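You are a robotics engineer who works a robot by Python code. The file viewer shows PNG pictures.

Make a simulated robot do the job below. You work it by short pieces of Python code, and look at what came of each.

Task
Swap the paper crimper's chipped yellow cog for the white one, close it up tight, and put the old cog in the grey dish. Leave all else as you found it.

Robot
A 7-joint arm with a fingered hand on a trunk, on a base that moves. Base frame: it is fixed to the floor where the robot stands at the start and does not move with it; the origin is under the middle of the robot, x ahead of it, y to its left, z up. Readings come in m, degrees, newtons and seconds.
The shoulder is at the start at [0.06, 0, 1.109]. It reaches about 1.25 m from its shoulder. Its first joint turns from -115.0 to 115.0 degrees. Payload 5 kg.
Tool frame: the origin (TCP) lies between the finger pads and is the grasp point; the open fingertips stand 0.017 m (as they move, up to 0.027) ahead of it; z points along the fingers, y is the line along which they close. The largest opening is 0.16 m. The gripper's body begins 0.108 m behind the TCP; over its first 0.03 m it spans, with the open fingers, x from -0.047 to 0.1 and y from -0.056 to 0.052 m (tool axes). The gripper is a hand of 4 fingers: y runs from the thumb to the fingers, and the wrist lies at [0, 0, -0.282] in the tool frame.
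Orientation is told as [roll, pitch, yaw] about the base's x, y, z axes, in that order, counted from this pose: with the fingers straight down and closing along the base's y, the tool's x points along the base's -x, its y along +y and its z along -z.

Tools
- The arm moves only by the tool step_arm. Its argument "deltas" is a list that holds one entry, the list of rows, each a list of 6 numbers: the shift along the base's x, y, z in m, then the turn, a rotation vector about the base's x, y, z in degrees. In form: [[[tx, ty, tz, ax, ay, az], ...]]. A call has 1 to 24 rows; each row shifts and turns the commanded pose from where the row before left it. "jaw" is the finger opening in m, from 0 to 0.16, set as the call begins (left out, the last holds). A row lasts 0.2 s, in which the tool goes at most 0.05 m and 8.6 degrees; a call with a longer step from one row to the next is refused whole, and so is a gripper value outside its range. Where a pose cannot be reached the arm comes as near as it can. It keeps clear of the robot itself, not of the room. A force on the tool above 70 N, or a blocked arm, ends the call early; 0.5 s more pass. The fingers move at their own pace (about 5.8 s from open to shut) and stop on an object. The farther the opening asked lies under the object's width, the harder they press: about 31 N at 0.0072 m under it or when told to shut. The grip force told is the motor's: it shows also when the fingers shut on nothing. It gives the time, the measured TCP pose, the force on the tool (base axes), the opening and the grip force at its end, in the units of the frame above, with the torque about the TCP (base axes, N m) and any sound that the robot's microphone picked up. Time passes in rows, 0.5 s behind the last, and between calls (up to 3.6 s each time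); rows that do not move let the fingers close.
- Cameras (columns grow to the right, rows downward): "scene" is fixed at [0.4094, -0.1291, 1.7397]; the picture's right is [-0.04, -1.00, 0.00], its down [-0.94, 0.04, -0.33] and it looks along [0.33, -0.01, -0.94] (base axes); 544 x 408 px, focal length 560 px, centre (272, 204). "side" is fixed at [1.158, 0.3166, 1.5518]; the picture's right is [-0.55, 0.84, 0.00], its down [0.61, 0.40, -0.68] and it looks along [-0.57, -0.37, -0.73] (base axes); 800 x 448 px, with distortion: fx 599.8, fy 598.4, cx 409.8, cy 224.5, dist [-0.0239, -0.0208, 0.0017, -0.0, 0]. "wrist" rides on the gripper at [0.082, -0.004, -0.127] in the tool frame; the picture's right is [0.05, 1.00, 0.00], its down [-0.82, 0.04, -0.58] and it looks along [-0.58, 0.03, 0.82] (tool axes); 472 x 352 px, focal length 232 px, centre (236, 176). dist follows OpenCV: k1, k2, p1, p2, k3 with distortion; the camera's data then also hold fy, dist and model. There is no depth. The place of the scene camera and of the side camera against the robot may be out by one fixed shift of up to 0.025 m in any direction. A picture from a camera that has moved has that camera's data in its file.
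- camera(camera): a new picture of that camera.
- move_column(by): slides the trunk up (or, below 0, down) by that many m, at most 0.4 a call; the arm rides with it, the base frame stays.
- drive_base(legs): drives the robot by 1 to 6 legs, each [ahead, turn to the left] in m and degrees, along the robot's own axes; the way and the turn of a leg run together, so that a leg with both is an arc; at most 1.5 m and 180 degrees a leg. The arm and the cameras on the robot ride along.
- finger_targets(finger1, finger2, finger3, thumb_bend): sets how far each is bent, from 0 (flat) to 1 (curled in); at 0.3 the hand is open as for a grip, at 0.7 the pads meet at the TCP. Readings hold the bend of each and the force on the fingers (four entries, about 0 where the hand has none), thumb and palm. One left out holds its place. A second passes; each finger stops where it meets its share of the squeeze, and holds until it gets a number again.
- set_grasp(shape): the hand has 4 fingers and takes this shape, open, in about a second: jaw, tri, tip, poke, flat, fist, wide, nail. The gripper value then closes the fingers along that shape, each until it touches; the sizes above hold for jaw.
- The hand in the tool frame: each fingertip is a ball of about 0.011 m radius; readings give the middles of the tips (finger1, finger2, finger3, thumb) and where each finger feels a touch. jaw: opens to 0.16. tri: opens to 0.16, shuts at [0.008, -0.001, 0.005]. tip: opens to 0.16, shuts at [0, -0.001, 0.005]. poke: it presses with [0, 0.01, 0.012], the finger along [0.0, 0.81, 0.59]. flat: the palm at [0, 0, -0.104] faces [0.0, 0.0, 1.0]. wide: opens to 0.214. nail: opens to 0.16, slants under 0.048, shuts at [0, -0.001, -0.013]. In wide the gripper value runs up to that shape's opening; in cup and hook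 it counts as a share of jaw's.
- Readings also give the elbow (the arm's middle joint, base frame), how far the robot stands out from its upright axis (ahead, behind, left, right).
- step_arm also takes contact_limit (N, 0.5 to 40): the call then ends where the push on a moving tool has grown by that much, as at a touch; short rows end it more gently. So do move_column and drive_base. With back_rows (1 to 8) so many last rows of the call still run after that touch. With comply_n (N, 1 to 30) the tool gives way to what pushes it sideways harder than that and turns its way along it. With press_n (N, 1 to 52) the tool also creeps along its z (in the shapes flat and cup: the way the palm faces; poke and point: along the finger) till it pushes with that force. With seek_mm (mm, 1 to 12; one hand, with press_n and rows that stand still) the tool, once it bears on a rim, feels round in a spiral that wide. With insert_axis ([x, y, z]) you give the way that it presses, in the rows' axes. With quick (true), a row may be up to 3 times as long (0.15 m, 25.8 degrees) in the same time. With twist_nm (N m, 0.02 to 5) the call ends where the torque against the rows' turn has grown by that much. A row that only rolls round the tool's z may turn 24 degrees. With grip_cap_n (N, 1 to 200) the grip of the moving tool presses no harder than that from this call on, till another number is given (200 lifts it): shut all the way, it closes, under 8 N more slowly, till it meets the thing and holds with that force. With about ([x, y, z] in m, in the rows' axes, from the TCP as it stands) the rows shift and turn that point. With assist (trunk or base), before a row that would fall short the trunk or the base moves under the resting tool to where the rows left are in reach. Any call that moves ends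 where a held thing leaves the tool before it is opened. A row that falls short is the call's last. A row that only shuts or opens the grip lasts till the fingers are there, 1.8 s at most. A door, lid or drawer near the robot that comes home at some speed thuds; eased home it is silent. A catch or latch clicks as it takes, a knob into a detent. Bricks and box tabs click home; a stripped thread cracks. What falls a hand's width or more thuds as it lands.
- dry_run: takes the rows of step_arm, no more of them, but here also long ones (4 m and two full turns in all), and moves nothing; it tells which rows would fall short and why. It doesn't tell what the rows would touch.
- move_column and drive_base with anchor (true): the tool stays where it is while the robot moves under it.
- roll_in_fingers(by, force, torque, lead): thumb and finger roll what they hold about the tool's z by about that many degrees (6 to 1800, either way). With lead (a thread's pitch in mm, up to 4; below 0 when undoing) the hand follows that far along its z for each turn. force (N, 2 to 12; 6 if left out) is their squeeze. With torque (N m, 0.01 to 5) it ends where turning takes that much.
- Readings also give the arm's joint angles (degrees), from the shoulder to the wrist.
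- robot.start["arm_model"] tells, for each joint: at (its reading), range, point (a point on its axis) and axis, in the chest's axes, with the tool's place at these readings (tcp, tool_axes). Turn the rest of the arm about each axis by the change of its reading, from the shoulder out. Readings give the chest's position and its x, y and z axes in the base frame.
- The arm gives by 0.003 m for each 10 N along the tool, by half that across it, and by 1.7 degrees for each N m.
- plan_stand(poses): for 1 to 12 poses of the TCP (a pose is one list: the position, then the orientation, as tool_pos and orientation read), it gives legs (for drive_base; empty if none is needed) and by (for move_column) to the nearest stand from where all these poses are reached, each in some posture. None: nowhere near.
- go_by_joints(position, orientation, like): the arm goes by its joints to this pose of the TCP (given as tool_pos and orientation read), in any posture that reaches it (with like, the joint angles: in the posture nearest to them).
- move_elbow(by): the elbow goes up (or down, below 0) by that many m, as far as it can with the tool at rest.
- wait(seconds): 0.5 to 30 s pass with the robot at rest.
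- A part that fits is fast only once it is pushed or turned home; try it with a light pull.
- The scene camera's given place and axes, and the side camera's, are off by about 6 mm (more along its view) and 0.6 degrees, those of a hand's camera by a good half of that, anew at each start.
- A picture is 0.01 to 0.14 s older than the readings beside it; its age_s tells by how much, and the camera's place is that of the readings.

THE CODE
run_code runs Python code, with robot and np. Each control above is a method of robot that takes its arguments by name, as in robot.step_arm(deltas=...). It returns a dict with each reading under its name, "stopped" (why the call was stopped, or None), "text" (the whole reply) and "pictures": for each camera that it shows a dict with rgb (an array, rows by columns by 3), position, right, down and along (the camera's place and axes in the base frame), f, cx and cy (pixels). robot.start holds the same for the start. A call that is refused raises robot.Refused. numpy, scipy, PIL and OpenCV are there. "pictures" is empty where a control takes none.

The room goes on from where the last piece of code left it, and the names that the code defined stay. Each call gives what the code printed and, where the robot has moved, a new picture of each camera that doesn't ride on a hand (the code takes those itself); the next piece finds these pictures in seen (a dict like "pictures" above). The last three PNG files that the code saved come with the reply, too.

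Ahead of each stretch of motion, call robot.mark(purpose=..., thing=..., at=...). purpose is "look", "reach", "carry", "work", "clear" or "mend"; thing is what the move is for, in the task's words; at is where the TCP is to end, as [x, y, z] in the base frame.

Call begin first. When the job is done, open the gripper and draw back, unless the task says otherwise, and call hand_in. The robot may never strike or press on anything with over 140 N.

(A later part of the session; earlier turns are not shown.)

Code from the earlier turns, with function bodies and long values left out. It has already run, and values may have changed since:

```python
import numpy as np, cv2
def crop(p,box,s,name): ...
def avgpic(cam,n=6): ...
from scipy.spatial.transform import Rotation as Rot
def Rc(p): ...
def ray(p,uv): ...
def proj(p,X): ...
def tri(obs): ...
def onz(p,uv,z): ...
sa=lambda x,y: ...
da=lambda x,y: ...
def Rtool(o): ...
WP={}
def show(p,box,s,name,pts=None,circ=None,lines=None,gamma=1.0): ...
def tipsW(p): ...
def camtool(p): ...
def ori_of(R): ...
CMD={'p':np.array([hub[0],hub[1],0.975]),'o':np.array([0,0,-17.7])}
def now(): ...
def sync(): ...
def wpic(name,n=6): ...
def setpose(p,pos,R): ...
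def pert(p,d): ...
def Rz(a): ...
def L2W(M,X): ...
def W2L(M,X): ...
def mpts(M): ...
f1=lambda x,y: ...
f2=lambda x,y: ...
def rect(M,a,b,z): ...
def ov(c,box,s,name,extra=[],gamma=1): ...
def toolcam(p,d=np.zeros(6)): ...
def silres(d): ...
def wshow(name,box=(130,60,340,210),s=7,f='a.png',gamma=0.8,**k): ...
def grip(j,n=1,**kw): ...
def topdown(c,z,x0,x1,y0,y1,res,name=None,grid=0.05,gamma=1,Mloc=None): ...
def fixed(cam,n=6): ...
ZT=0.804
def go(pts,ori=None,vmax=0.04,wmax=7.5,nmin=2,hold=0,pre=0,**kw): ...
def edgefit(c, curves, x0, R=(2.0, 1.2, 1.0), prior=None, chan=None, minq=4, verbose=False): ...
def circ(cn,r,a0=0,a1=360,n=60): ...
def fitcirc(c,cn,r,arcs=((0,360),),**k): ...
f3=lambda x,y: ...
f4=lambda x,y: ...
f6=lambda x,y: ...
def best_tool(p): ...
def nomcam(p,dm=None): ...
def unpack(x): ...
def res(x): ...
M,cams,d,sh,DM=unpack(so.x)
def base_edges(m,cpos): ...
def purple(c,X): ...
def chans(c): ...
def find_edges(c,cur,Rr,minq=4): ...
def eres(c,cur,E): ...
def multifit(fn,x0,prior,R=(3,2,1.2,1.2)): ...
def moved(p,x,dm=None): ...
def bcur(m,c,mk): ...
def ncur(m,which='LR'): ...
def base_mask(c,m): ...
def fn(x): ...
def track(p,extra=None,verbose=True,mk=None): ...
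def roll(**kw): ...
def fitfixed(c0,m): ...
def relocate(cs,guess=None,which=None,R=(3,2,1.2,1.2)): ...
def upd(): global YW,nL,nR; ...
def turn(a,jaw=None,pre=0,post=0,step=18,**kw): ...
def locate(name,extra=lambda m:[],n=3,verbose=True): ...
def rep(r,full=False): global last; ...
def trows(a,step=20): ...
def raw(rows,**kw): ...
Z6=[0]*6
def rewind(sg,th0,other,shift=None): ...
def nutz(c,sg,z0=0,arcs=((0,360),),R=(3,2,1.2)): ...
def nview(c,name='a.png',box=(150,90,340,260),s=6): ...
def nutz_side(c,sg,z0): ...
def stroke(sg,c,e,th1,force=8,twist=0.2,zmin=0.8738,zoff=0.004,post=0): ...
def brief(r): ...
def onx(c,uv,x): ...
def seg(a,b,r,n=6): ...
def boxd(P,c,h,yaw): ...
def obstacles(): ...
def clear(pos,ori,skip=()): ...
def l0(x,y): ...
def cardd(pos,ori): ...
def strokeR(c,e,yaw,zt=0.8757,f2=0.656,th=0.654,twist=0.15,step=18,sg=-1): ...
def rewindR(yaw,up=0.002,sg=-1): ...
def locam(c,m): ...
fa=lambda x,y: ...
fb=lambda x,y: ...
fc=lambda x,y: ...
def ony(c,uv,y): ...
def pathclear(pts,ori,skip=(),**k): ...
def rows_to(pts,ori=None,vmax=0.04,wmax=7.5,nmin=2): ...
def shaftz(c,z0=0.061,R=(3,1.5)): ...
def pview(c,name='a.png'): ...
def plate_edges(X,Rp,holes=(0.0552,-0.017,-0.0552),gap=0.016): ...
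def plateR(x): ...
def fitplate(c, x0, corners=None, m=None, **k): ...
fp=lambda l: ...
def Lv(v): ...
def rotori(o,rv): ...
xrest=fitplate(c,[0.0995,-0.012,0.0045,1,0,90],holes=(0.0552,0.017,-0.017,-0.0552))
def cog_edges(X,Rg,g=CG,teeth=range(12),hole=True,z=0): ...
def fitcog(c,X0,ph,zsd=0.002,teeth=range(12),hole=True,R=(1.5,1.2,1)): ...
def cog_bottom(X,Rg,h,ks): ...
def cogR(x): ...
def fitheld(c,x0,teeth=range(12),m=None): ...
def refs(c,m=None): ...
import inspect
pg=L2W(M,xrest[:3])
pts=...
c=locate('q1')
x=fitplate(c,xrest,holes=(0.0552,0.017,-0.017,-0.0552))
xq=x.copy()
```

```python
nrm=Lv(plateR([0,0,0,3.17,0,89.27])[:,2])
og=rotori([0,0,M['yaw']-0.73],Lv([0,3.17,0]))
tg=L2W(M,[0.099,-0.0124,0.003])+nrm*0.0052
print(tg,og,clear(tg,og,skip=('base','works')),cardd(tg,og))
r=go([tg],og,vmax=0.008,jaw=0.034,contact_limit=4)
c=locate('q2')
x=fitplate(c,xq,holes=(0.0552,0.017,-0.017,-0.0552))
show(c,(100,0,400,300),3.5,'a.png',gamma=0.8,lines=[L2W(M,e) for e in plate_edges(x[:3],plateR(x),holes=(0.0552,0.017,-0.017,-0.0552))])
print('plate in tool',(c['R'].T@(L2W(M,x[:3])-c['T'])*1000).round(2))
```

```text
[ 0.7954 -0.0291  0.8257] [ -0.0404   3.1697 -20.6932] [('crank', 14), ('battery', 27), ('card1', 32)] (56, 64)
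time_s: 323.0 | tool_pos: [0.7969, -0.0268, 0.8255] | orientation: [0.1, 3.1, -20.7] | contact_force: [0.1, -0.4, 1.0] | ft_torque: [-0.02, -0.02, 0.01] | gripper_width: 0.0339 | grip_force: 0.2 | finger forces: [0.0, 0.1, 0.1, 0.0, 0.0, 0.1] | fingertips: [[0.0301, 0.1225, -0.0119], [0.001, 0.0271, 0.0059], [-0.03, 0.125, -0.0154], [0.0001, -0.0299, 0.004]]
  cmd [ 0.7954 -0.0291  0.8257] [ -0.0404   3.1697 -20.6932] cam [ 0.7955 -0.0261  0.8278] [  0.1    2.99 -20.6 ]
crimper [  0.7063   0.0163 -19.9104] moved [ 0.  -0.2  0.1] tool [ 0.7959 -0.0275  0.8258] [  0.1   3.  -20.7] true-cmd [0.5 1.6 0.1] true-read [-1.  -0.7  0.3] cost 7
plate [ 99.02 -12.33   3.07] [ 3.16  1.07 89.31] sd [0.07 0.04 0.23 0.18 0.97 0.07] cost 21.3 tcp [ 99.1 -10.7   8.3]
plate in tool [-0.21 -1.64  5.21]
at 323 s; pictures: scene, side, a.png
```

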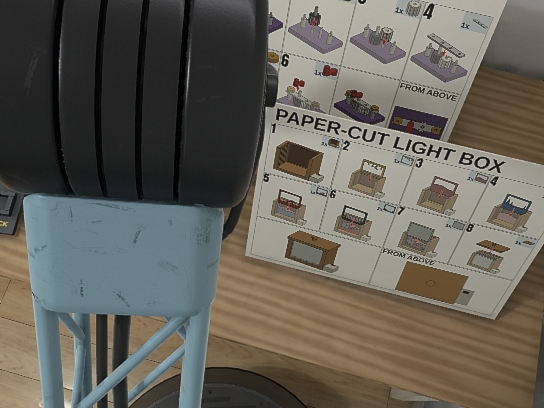

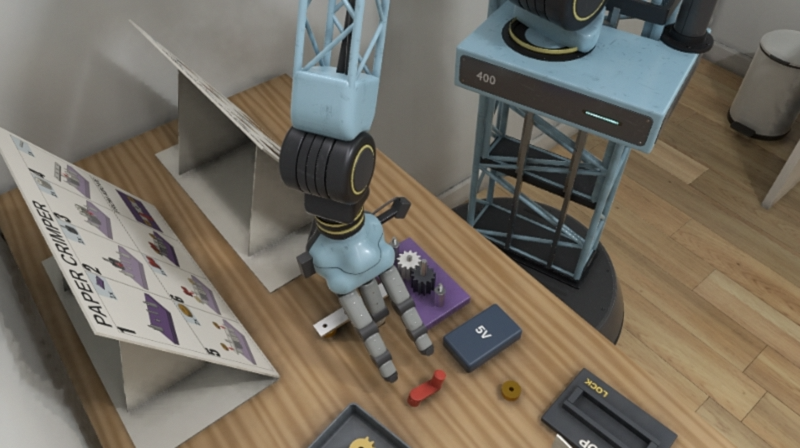

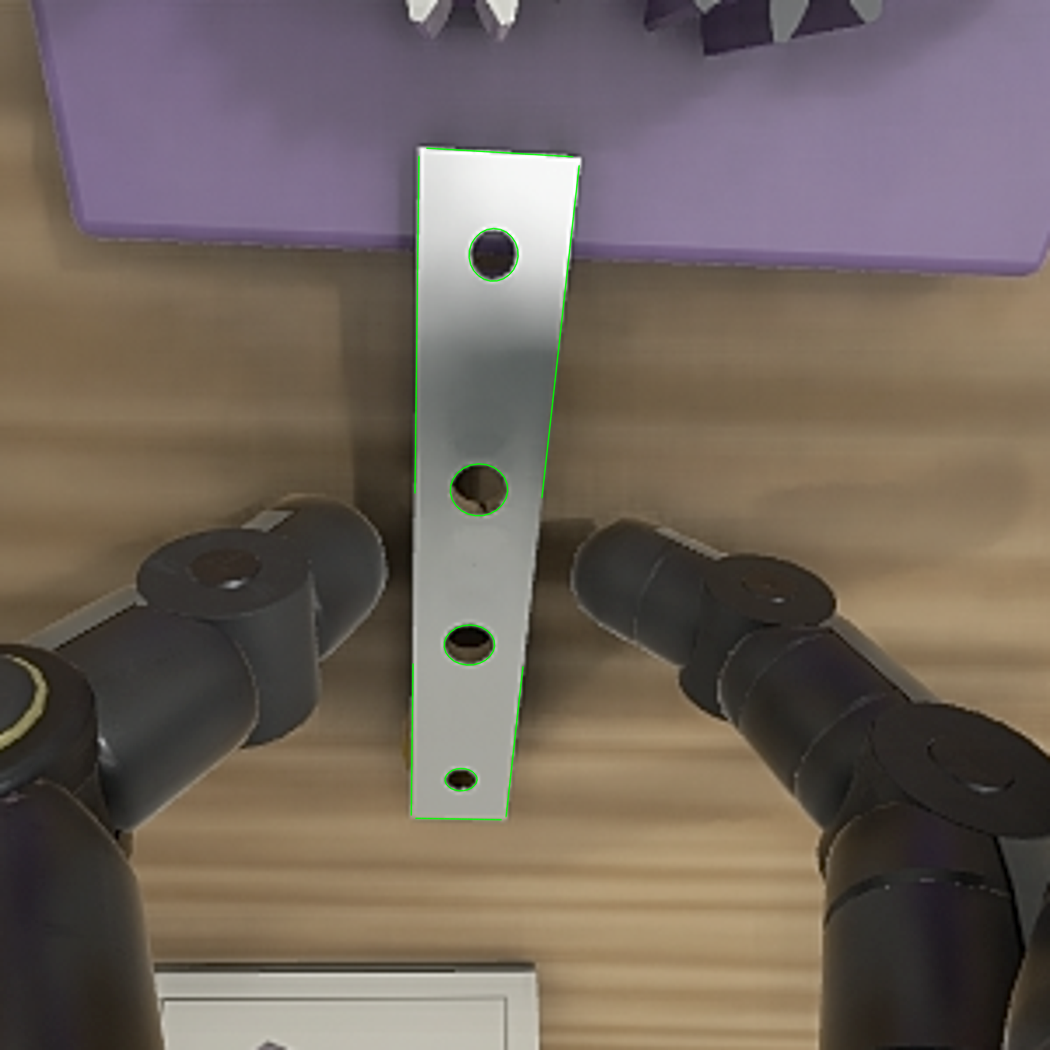

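```python
CMD['p']=c['T'].copy()
r=raw([Z6,Z6],jaw=0.0,grip_cap_n=9)
ff=r['finger forces'];assert 0.017<r['gripper_width']<0.024 and min(ff[1],ff[4])>3
over=L2W(M,[0,0,0.079])
robot.mark(purpose='carry',thing='bridge plate',at=[float(a) for a in L2W(M,[0,0,0.042])])
r=go([CMD['p']+Lv([0.004,0,0.03])],[0,0,M['yaw']-0.73],vmax=0.012)
c=locate('q3')
x0=np.r_[W2L(M,c['T']+c['R']@[-0.0002,-0.001,0.0052]),0,0,89.3]
x=fitplate(c,x0,holes=(0.0552,0.017,-0.017,-0.0552))
show(c,(100,0,400,300),3.5,'a.png',gamma=0.8,lines=[L2W(M,e) for e in plate_edges(x[:3],plateR(x),holes=(0.0552,0.017,-0.017,-0.0552))])
def inhand(c,x):
    pt=c['R'].T@(L2W(M,x[:3])-c['T']);Rp=c['R'].T@Rz(M['yaw'])@plateR(x);print('plate in tool',(pt*1000).round(2),Rp.round(3).tolist());return pt,Rp
PT,PR=inhand(c,x)
```

```text
time_s: 324.8 | tool_pos: [0.7969, -0.0268, 0.8256] | orientation: [0.1, 3.1, -20.7] | contact_force: [0.1, -1.0, -0.1] | mean force: [0.13, -0.2, -0.16] | ft_torque: [-0.02, 0.0, 0.05] | gripper_width: 0.0178 | grip_force: 8.8 | finger forces: [0.0, 7.9, 0.0, 0.0, 7.9, 0.0] | fingertips: [[0.0295, 0.1053, -0.0009], [0.0005, 0.0188, 0.006], [-0.0303, 0.1025, -0.0002], [-0.0003, -0.0219, 0.0039]] | touch: [-, [-0.0002, 0.0106, 0.0056], -, [-0.0002, -0.0115, 0.0049]]
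time_s: 326.1 | tool_pos: [0.7995, -0.0281, 0.8548] | orientation: [0.0, 0.1, -20.7] | contact_force: [0.1, 0.2, 0.3] | ft_torque: [-0.04, -0.02, 0.02] | gripper_width: 0.0178 | grip_force: 8.9 | finger forces: [0.0, 7.9, 0.0, 0.1, 7.8, 0.1] | fingertips: [[0.0302, 0.0948, 0.0033], [0.0005, 0.0188, 0.006], [-0.0302, 0.108, -0.0006], [-0.0003, -0.0219, 0.0039]] | touch: [-, [0.0004, 0.0108, 0.0064], -, [0.0001, -0.0109, 0.0056]]
  cmd [ 0.7996 -0.0289  0.8558] [  0.       0.     -20.6404] cam [ 0.8007 -0.0273  0.8565] [ -0.03   0.03 -20.67]
crimper [  0.7064   0.0165 -19.9297] moved [ 0.1  0.2 -0. ] tool [ 0.8002 -0.0284  0.8553] [ -0.    0.1 -20.7] true-cmd [ 0.6  0.5 -0.4] true-read [ 0.7 -0.3  0.5] cost 6
plate [103.96 -10.19  32.7 ] [ 0.33  0.84 88.42] sd [0.08 0.04 0.21 0.18 1.05 0.05] cost 19.4 tcp [103.5 -10.3  37.8]
plate in tool [-0.43  0.11  5.14] [[-0.014, 1.0, -0.005], [1.0, 0.014, 0.014], [0.014, -0.005, -1.0]]
at 326 s; pictures: scene, side, a.png
```

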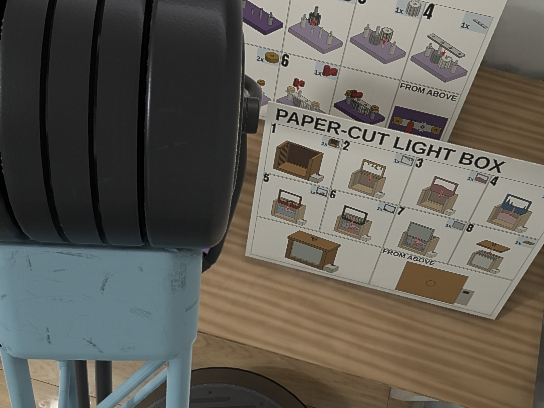

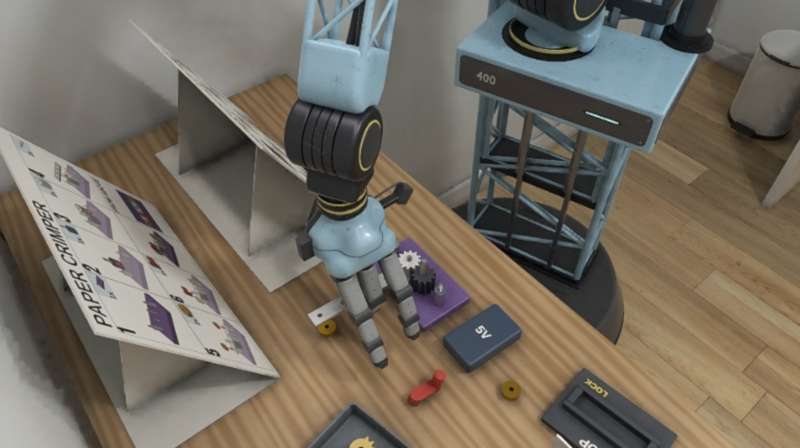

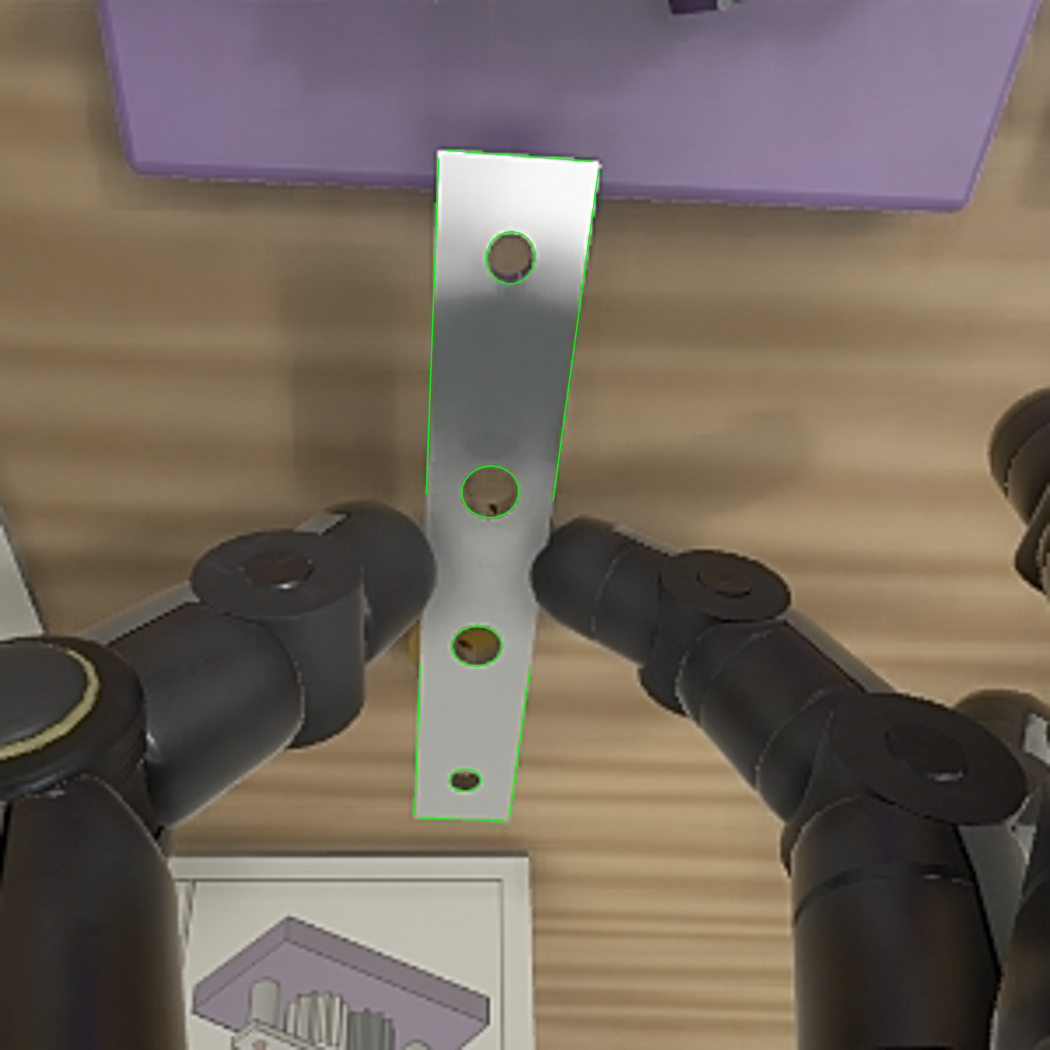

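```python
CMD['p']=c['T'].copy();CMD['o']=ori_of(c['R'])
op=np.array([0,0,CMD['o'][2]-88.42])
hv=L2W(M,[0,0,0.071])-Rtool(op)@PT
pts=[L2W(M,[0.100,-0.010,0.088]),L2W(M,[0.0,0.0,0.092]),hv]
ROT=[0.15,0.85];pathclear(pts,op,vmax=0.03)
r=go(pts,op,vmax=0.03,hold=1);ROT=[0,1]
c=locate('q4')
def plate_now(c,name='a.png'):
    Rl=Rz(-M['yaw'])@c['R']@PR;e=Rot.from_matrix(Rl).as_euler('xyz',degrees=True)
    x=fitplate(c,np.r_[W2L(M,c['T']+c['R']@PT),e],holes=(0.0552,0.017,-0.017,-0.0552))
    show(c,(130,0,360,280),4,name,gamma=0.8,lines=[L2W(M,e) for e in plate_edges(x[:3],plateR(x),holes=())]+base_edges(M,c['position']),circ=[(L2W(M,[0,0.0169,0.061]),0.0035),(L2W(M,[0,0.0552,0.046]),0.0021),(L2W(M,[0,-0.0552,0.046]),0.0021)])
    return x
x=plate_now(c);inhand(c,x);refs(c)
```

```text
[('crank', 32), ('base', 38), ('base', 45), ('card1', 44), ('card1', 42), ('card1', 43), ('card1', 49), ('works', 43), ('works', 34), ('works', 27), ('works', 23), ('works', 22), ('shaft', 22), ('shaft', 19), ('shaft', 19), ('shaft', 23), ('works', 20), ('works', 14), ('works', 12)]
time_s: 330.2 | tool_pos: [0.7073, 0.0172, 0.8948] | orientation: [0.0, -0.1, -108.5] | contact_force: [0.7, -0.9, -0.3] | ft_torque: [0.03, 0.0, -0.03] | gripper_width: 0.0178 | grip_force: 9.6 | finger forces: [0.1, 7.9, 0.1, 0.0, 7.8, 0.0] | fingertips: [[0.0302, 0.0948, 0.0033], [0.0005, 0.0188, 0.006], [-0.0302, 0.108, -0.0006], [-0.0003, -0.0219, 0.0039]] | touch: [-, [-0.0005, 0.0112, 0.0065], -, [0.0007, -0.011, 0.0052]]
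  cmd [0.7064 0.017  0.8936] [   0.       0.    -109.105] cam [0.7075 0.0197 0.8956] [   0.15   -0.11 -108.7 ]
crimper [  0.7061   0.0164 -19.9553] moved [-0.3 -0.1 -0. ] tool [0.7068 0.0175 0.8944] [   0.1   -0.1 -108.6] true-cmd [0.4 0.5 0.8] true-read [-0.5  0.3 -0.4] cost 16
plate [ 0.43  0.83 71.82] [0.15 0.83 0.54] sd [0.04 0.08 0.22 0.19 1.08 0.05] cost 19.8 tcp [ 0.3  1.3 76.9]
plate in tool [-0.43  0.1   5.12] [[-0.014, 1.0, -0.005], [1.0, 0.014, 0.016], [0.016, -0.004, -1.0]]
post [ 0.04 55.51 32.  ] 7.86; stud [-0.17 55.   45.9 ] 1.93; shaft [ 0.18 16.48 61.  ] 3.07;
at 330 s; pictures: scene, side, a.png
```

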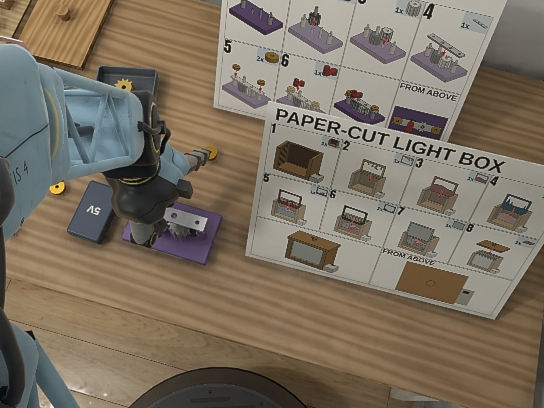

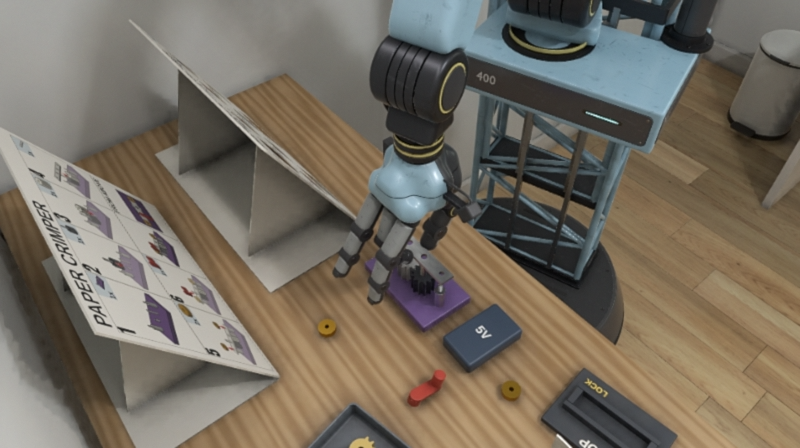

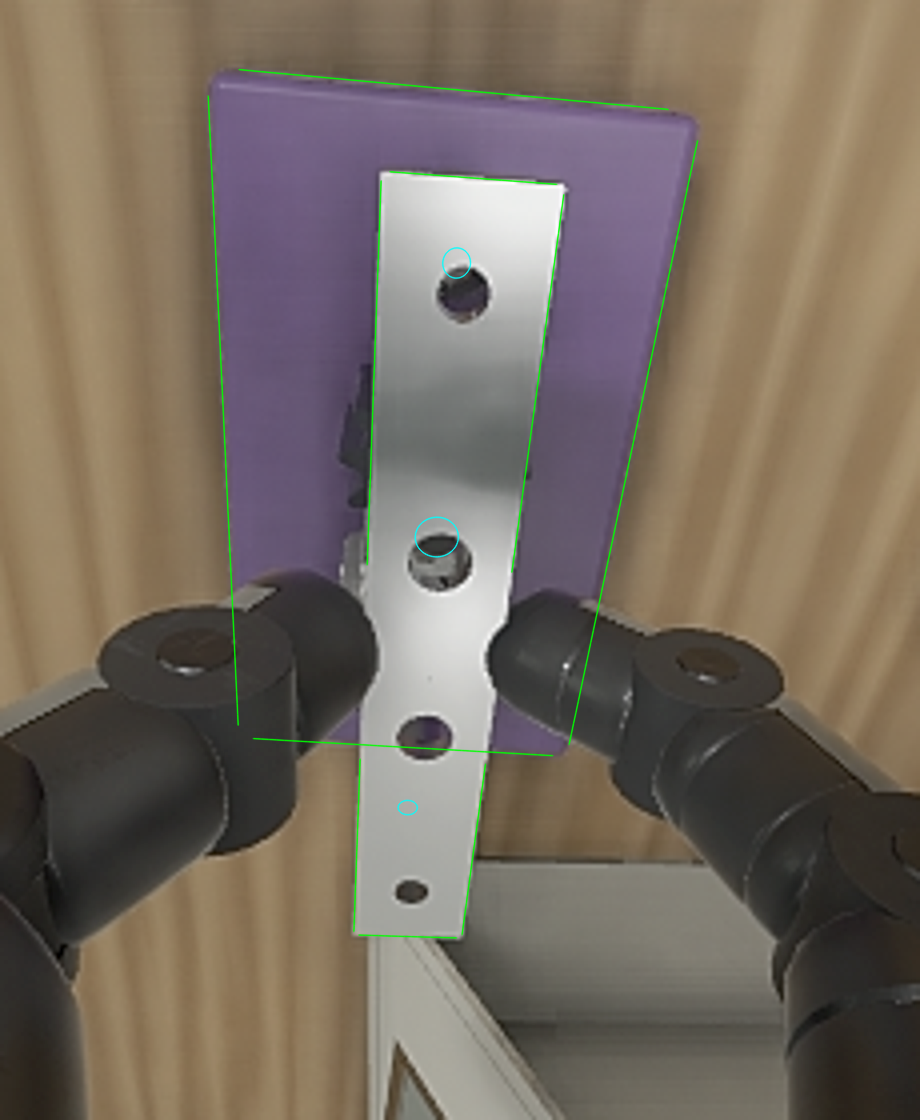

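```python
CMD['p']=c['T'].copy();CMD['o']=ori_of(c['R'])
d=Lv([-0.0004,-0.0009,0])
r=raw([list(d+[0,0,-0.002])+[0,0,-0.5],[0,0,-0.002,0,0,0],[0,0,-0.002,0,0,0],[0,0,-0.002,0,0,0],[0,0,-0.002,0,0,0],[0,0,-0.001,0,0,0]],contact_limit=2.5)
c=locate('q5');x=plate_now(c);inhand(c,x);
```

```text
time_s: 332.0 | tool_pos: [0.7052, 0.0168, 0.8836] | orientation: [0.0, 0.0, -109.3] | contact_force: [-0.9, 0.0, -0.4] | ft_torque: [-0.01, -0.04, -0.01] | gripper_width: 0.0178 | grip_force: 8.8 | finger forces: [0.1, 7.9, 0.1, 0.0, 7.8, 0.0] | fingertips: [[0.0302, 0.0948, 0.0033], [0.0005, 0.0188, 0.006], [-0.0302, 0.108, -0.0006], [-0.0003, -0.0219, 0.0039]] | touch: [-, [0.0, 0.0111, 0.0063], -, [-0.0001, -0.0112, 0.0054]]
crimper [  0.7062   0.0164 -19.9502] moved [ 0.1 -0.   0. ] tool [0.7059 0.0156 0.8843] [   0.    -0.  -109.3] true-cmd [-0.2 -1.2  0.9] true-read [ 0.7 -1.2  0.7] cost 16
plate [ 0.06 -1.27 61.6 ] [ 0.63 -0.07 -0.28] sd [0.04 0.08 0.22 0.18 0.98 0.05] cost 20.7 tcp [-0.  -0.8 66.8]
plate in tool [-0.44  0.09  5.22] [[-0.016, 1.0, -0.012], [1.0, 0.016, -0.001], [-0.001, -0.012, -1.0]]
at 332 s; pictures: scene, side, a.png
```

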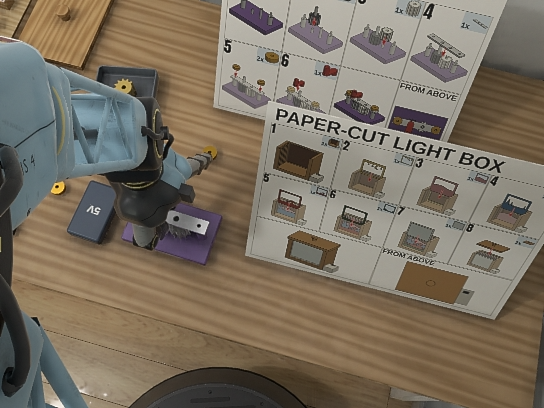

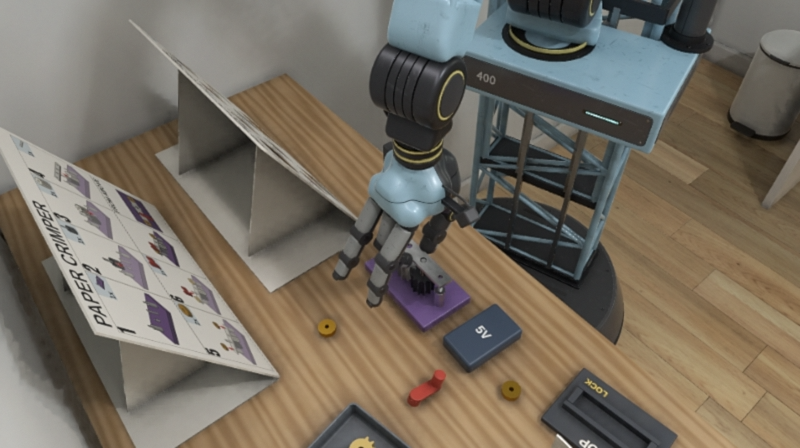

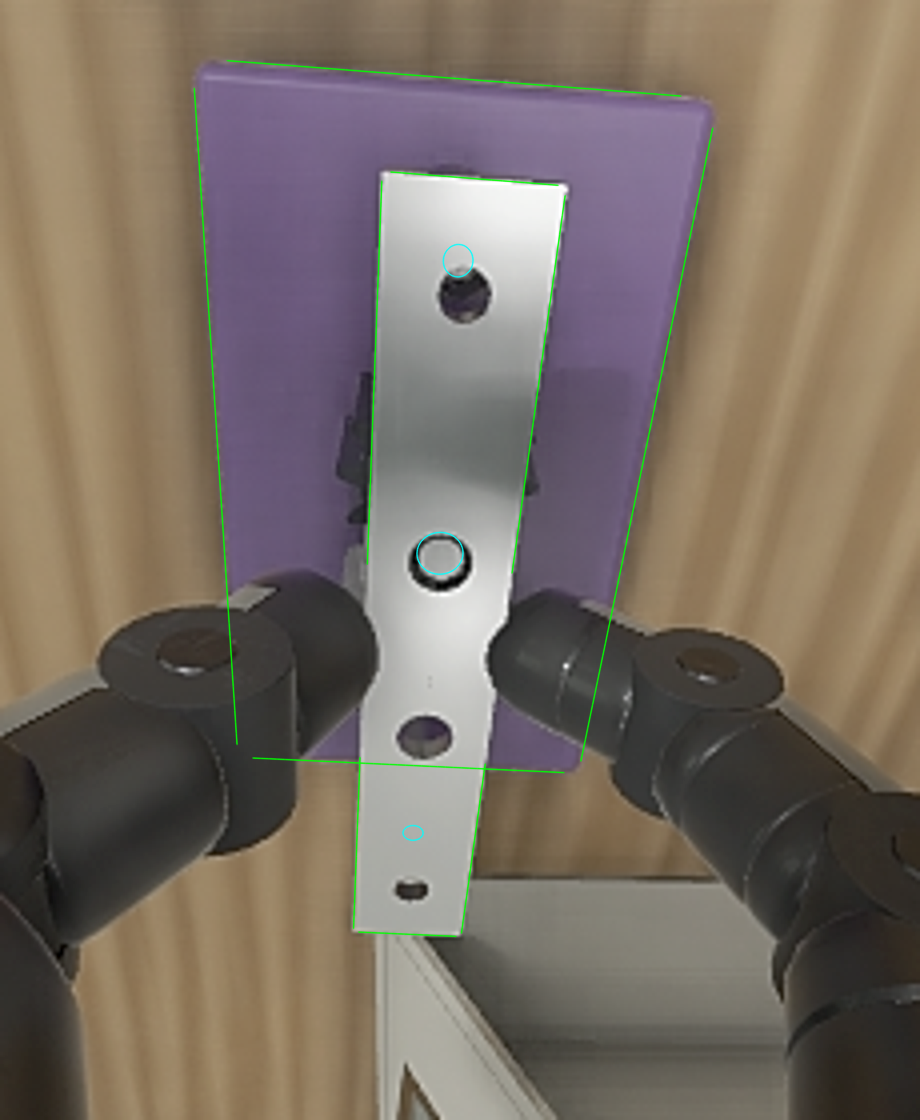

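```python
CMD['p']=c['T'].copy();CMD['o']=ori_of(c['R'])
d=Lv([0,0.0008,0])
r=raw([list(d+[0,0,-0.002])+[0,0,0.2],[0,0,-0.003,0,0,0],[0,0,-0.0025,0,0,0],[0,0,-0.0015,0,0,0]],contact_limit=2.5)
c=locate('q6');x=plate_now(c);inhand(c,x);
```

```text
time_s: 333.1 | tool_pos: [0.7056, 0.017, 0.8746] | orientation: [0.0, -0.1, -109.3] | contact_force: [0.4, -0.6, -0.9] | ft_torque: [0.02, 0.02, 0.0] | gripper_width: 0.0165 | grip_force: 9.1 | finger forces: [0.0, 7.9, 0.1, 0.0, 7.8, 0.1] | fingertips: [[0.0302, 0.0948, 0.0033], [0.0005, 0.0188, 0.006], [-0.0302, 0.108, -0.0006], [-0.0003, -0.0219, 0.0039]] | touch: [-, [0.0, 0.0113, 0.0055], -, [0.0, -0.0115, 0.0064]]
crimper [  0.7063   0.0167 -19.9487] moved [0.1 0.3 0. ] tool [0.7059 0.0165 0.8748] [   0.    -0.1 -109.3] true-cmd [-0.3  0.1 -0.4] true-read [ 0.3 -0.5  0.2] cost 16
plate [-0.51 -0.78 51.95] [ 0.22 -1.13 -0.17] sd [0.04 0.08 0.23 0.18 1.03 0.05] cost 18.9 tcp [-0.3 -0.4 57.4]
plate in tool [-0.41 -0.22  5.42] [[-0.015, 1.0, -0.005], [1.0, 0.014, -0.019], [-0.019, -0.006, -1.0]]
at 333 s; pictures: scene, side, a.png
```

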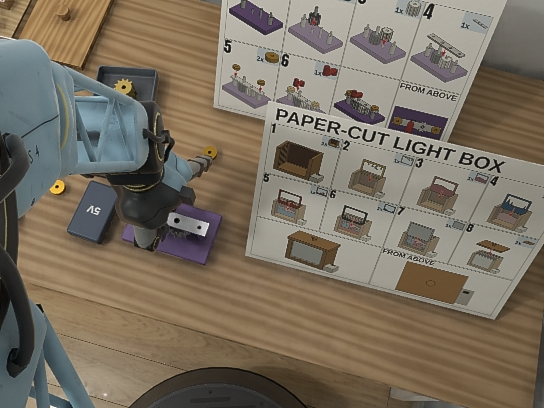

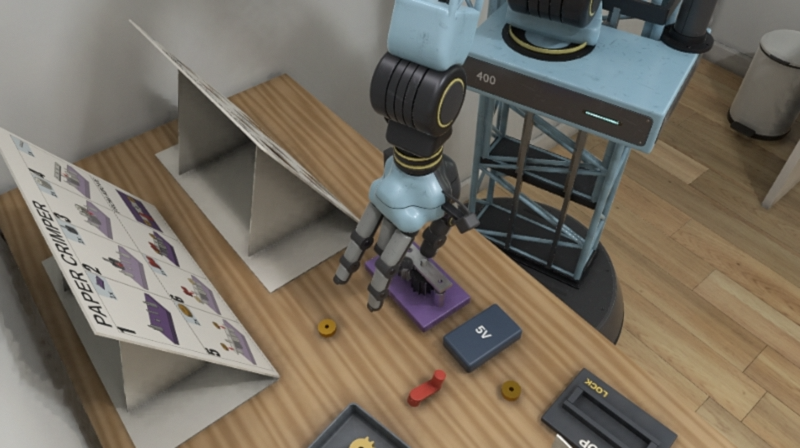

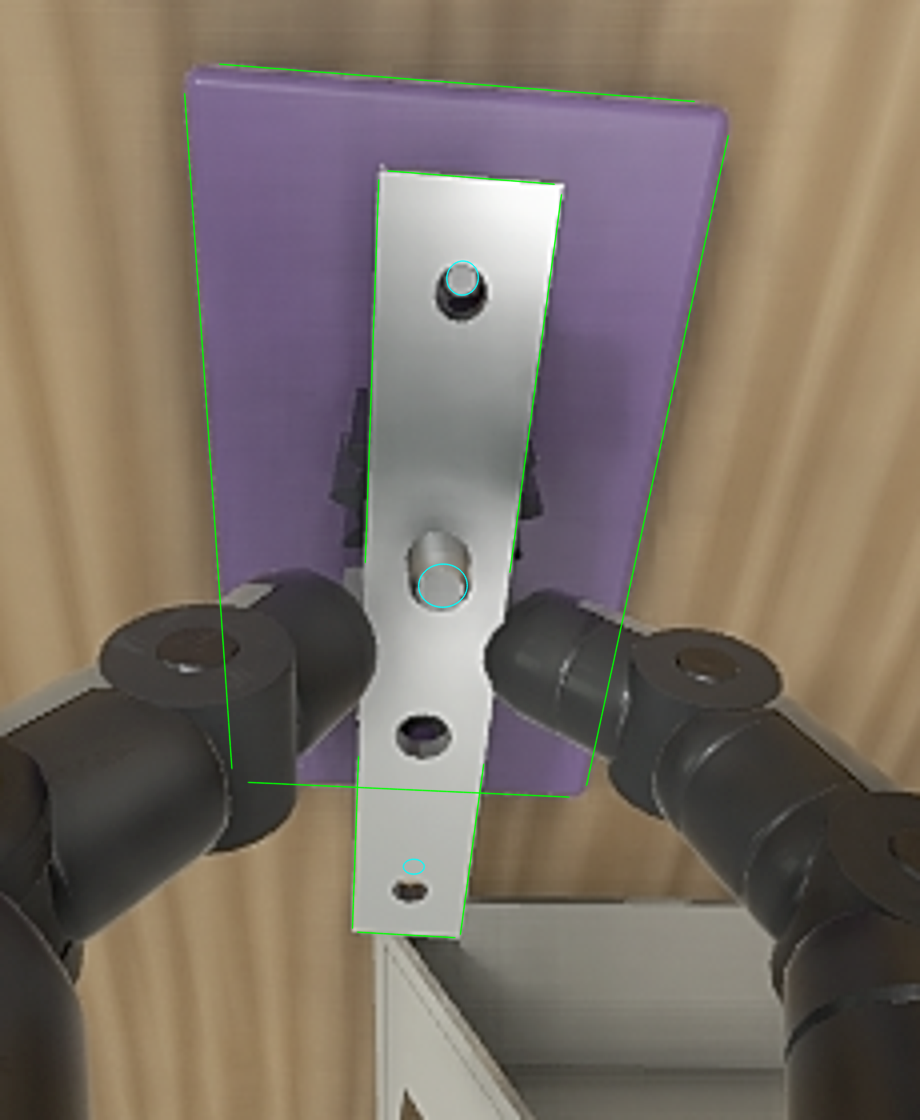

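```python
CMD['p']=c['T'].copy();CMD['o']=ori_of(c['R'])
d=Lv([0.0005,0.0005,0])
r=raw([list(d+[0,0,-0.001])+[0,0,0.1],[0,0,-0.002,0,0,0],[0,0,-0.002,0,0,0],[0,0,-0.002,0,0,0],[0,0,-0.002,0,0,0],[0,0,-0.002,0,0,0]],contact_limit=2.5)
c=locate('q7');x=plate_now(c);inhand(c,x);
```

```text
time_s: 334.8 | tool_pos: [0.7076, 0.017, 0.8629] | orientation: [0.0, -0.1, -109.3] | contact_force: [-1.2, 0.7, -0.5] | ft_torque: [0.0, 0.01, -0.03] | gripper_width: 0.0164 | grip_force: 8.7 | finger forces: [0.0, 7.7, 0.0, 0.0, 8.4, 0.0] | fingertips: [[0.0302, 0.0948, 0.0033], [0.0005, 0.0188, 0.006], [-0.0302, 0.108, -0.0006], [-0.0002, -0.021, 0.0056]] | touch: [-, [-0.0005, 0.0104, 0.0056], -, [0.0002, -0.0112, 0.0065]]
crimper [  0.7062   0.0168 -19.9869] moved [-0.1  0.1 -0. ] tool [0.7074 0.0169 0.8631] [   0.    -0.1 -109.3] true-cmd [ 0.8  0.1 -0.7] true-read [-0.2 -0.1  0.2] cost 16
plate [ 0.59  0.05 40.42] [ 0.56 -0.58  0.08] sd [0.04 0.08 0.24 0.19 1.01 0.05] cost 19.7 tcp [ 1.   0.5 45.6]
plate in tool [-0.41 -0.46  5.22] [[-0.011, 1.0, -0.012], [1.0, 0.011, -0.01], [-0.01, -0.012, -1.0]]
at 335 s; pictures: scene, side, a.png
```

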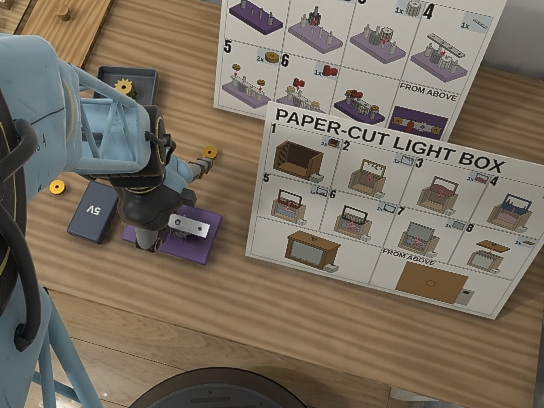

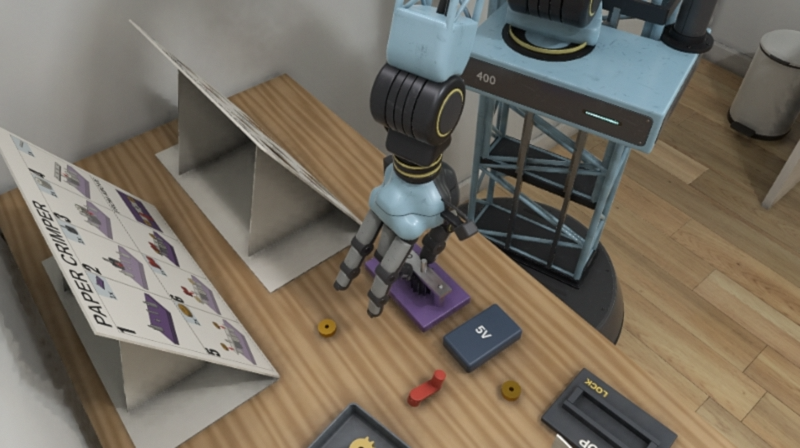

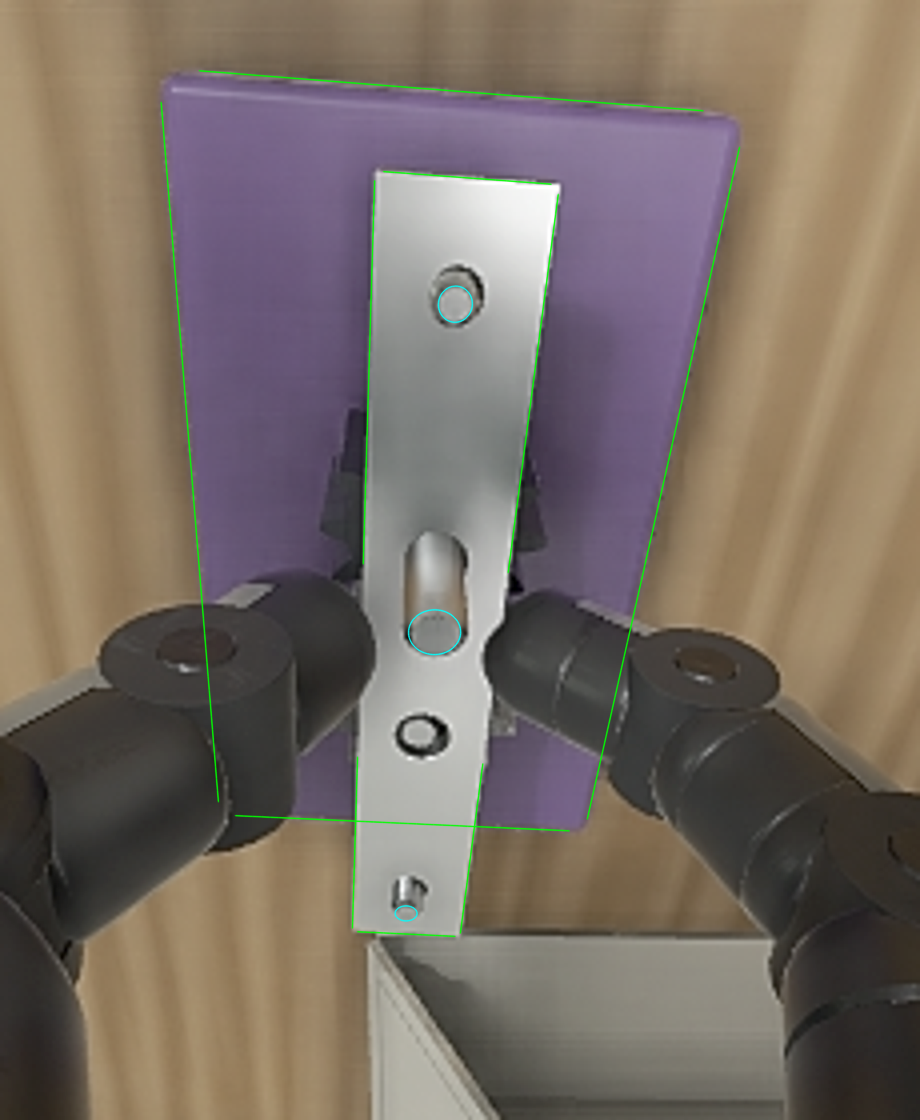

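```python
CMD['p']=c['T'].copy();CMD['o']=ori_of(c['R'])
d=Lv([-0.0005,0,0])
r=raw([list(d+[0,0,-0.0015])+[0,0,0],[0,0,-0.0015,0,0,0],[0,0,-0.001,0,0,0]],contact_limit=4)
c=locate('q8');x=plate_now(c)
if abs(x[2]-0.0368)<0.001:
    CMD['p']=c['T'].copy()
    robot.mark(purpose='clear',thing='bridge plate',at=[float(a) for a in CMD['p']])
    r=raw([Z6,Z6],jaw=0.038)
    c=locate('q9');x=plate_now(c)
# nut R on the table, from the fixed cameras
for cc in c['fx']:
    print(fitcirc(cc,np.array([0.8427,-0.0454,ZT+0.012]),0.0128,R=(3,1.5,1.2)), fitcirc(cc,np.array([0.79,0.22,ZT+0.012]),0.0128,R=(3,1.5,1.2)))
```

```text
time_s: 335.6 | tool_pos: [0.7074, 0.0173, 0.8609] | orientation: [0.0, 0.0, -109.3] | contact_force: [0.2, -0.5, -0.2] | ft_torque: [0.01, -0.01, 0.01] | gripper_width: 0.0164 | grip_force: 8.8 | finger forces: [0.0, 8.3, 0.1, 0.0, 7.9, 0.0] | fingertips: [[0.0302, 0.0948, 0.0033], [0.0005, 0.0188, 0.006], [-0.0302, 0.108, -0.0006], [-0.0002, -0.021, 0.0056]] | touch: [-, [0.0005, 0.0109, 0.0058], -, [0.0002, -0.0117, 0.0055]]
crimper [  0.7062   0.0167 -19.9783] moved [-0.1 -0.1  0. ] tool [0.7066 0.0168 0.8605] [   0.    -0.1 -109.3] true-cmd [-0.3 -0.2  1.4] true-read [-0.8 -0.5 -0.4] cost 16
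plate [-0.09 -0.13 37.76] [ 0.51 -1.01 -0.12] sd [0.04 0.08 0.22 0.18 0.97 0.04] cost 17.5 tcp [ 0.3  0.3 43. ]
time_s: 337.5 | tool_pos: [0.7072, 0.0174, 0.8608] | orientation: [0.0, -0.1, -109.3] | contact_force: [-0.1, -1.2, -0.2] | mean force: [0.09, 0.1, 0.2] | ft_torque: [-0.01, -0.02, 0.01] | gripper_width: 0.0392 | grip_force: 0.0 | finger forces: [0.0, 0.0, 0.1, 0.0, 0.1, 0.1] | fingertips: [[0.0305, 0.1249, -0.0141], [0.0006, 0.0292, 0.0062], [-0.0297, 0.1243, -0.0141], [-0.0009, -0.0322, 0.0045]]
crimper [  0.7063   0.0166 -19.9738] moved [ 0.1 -0.   0. ] tool [0.7065 0.0169 0.8602] [   0.    -0.1 -109.3] true-cmd [-0.1  0.1 -0.3] true-read [-0.7 -0.5 -0.6] cost 16
plate [ 0.04 -0.1  37.19] [ 0.24 -0.46 -0.14] sd [0.04 0.08 0.22 0.18 1.   0.05] cost 17.2 tcp [ 0.1  0.4 42.7]
(array([ 0.8419, -0.0448,  0.816 ]), np.float64(0.013660271325546609)) (array([0.7882, 0.2174, 0.816 ]), np.float64(0.012954631848985444))
(array([ 0.8455, -0.0455,  0.816 ]), np.float64(0.012710984131558677)) (array([0.7905, 0.2184, 0.816 ]), np.float64(0.012623883149508325))
at 338 s; pictures: scene, side, a.png
```

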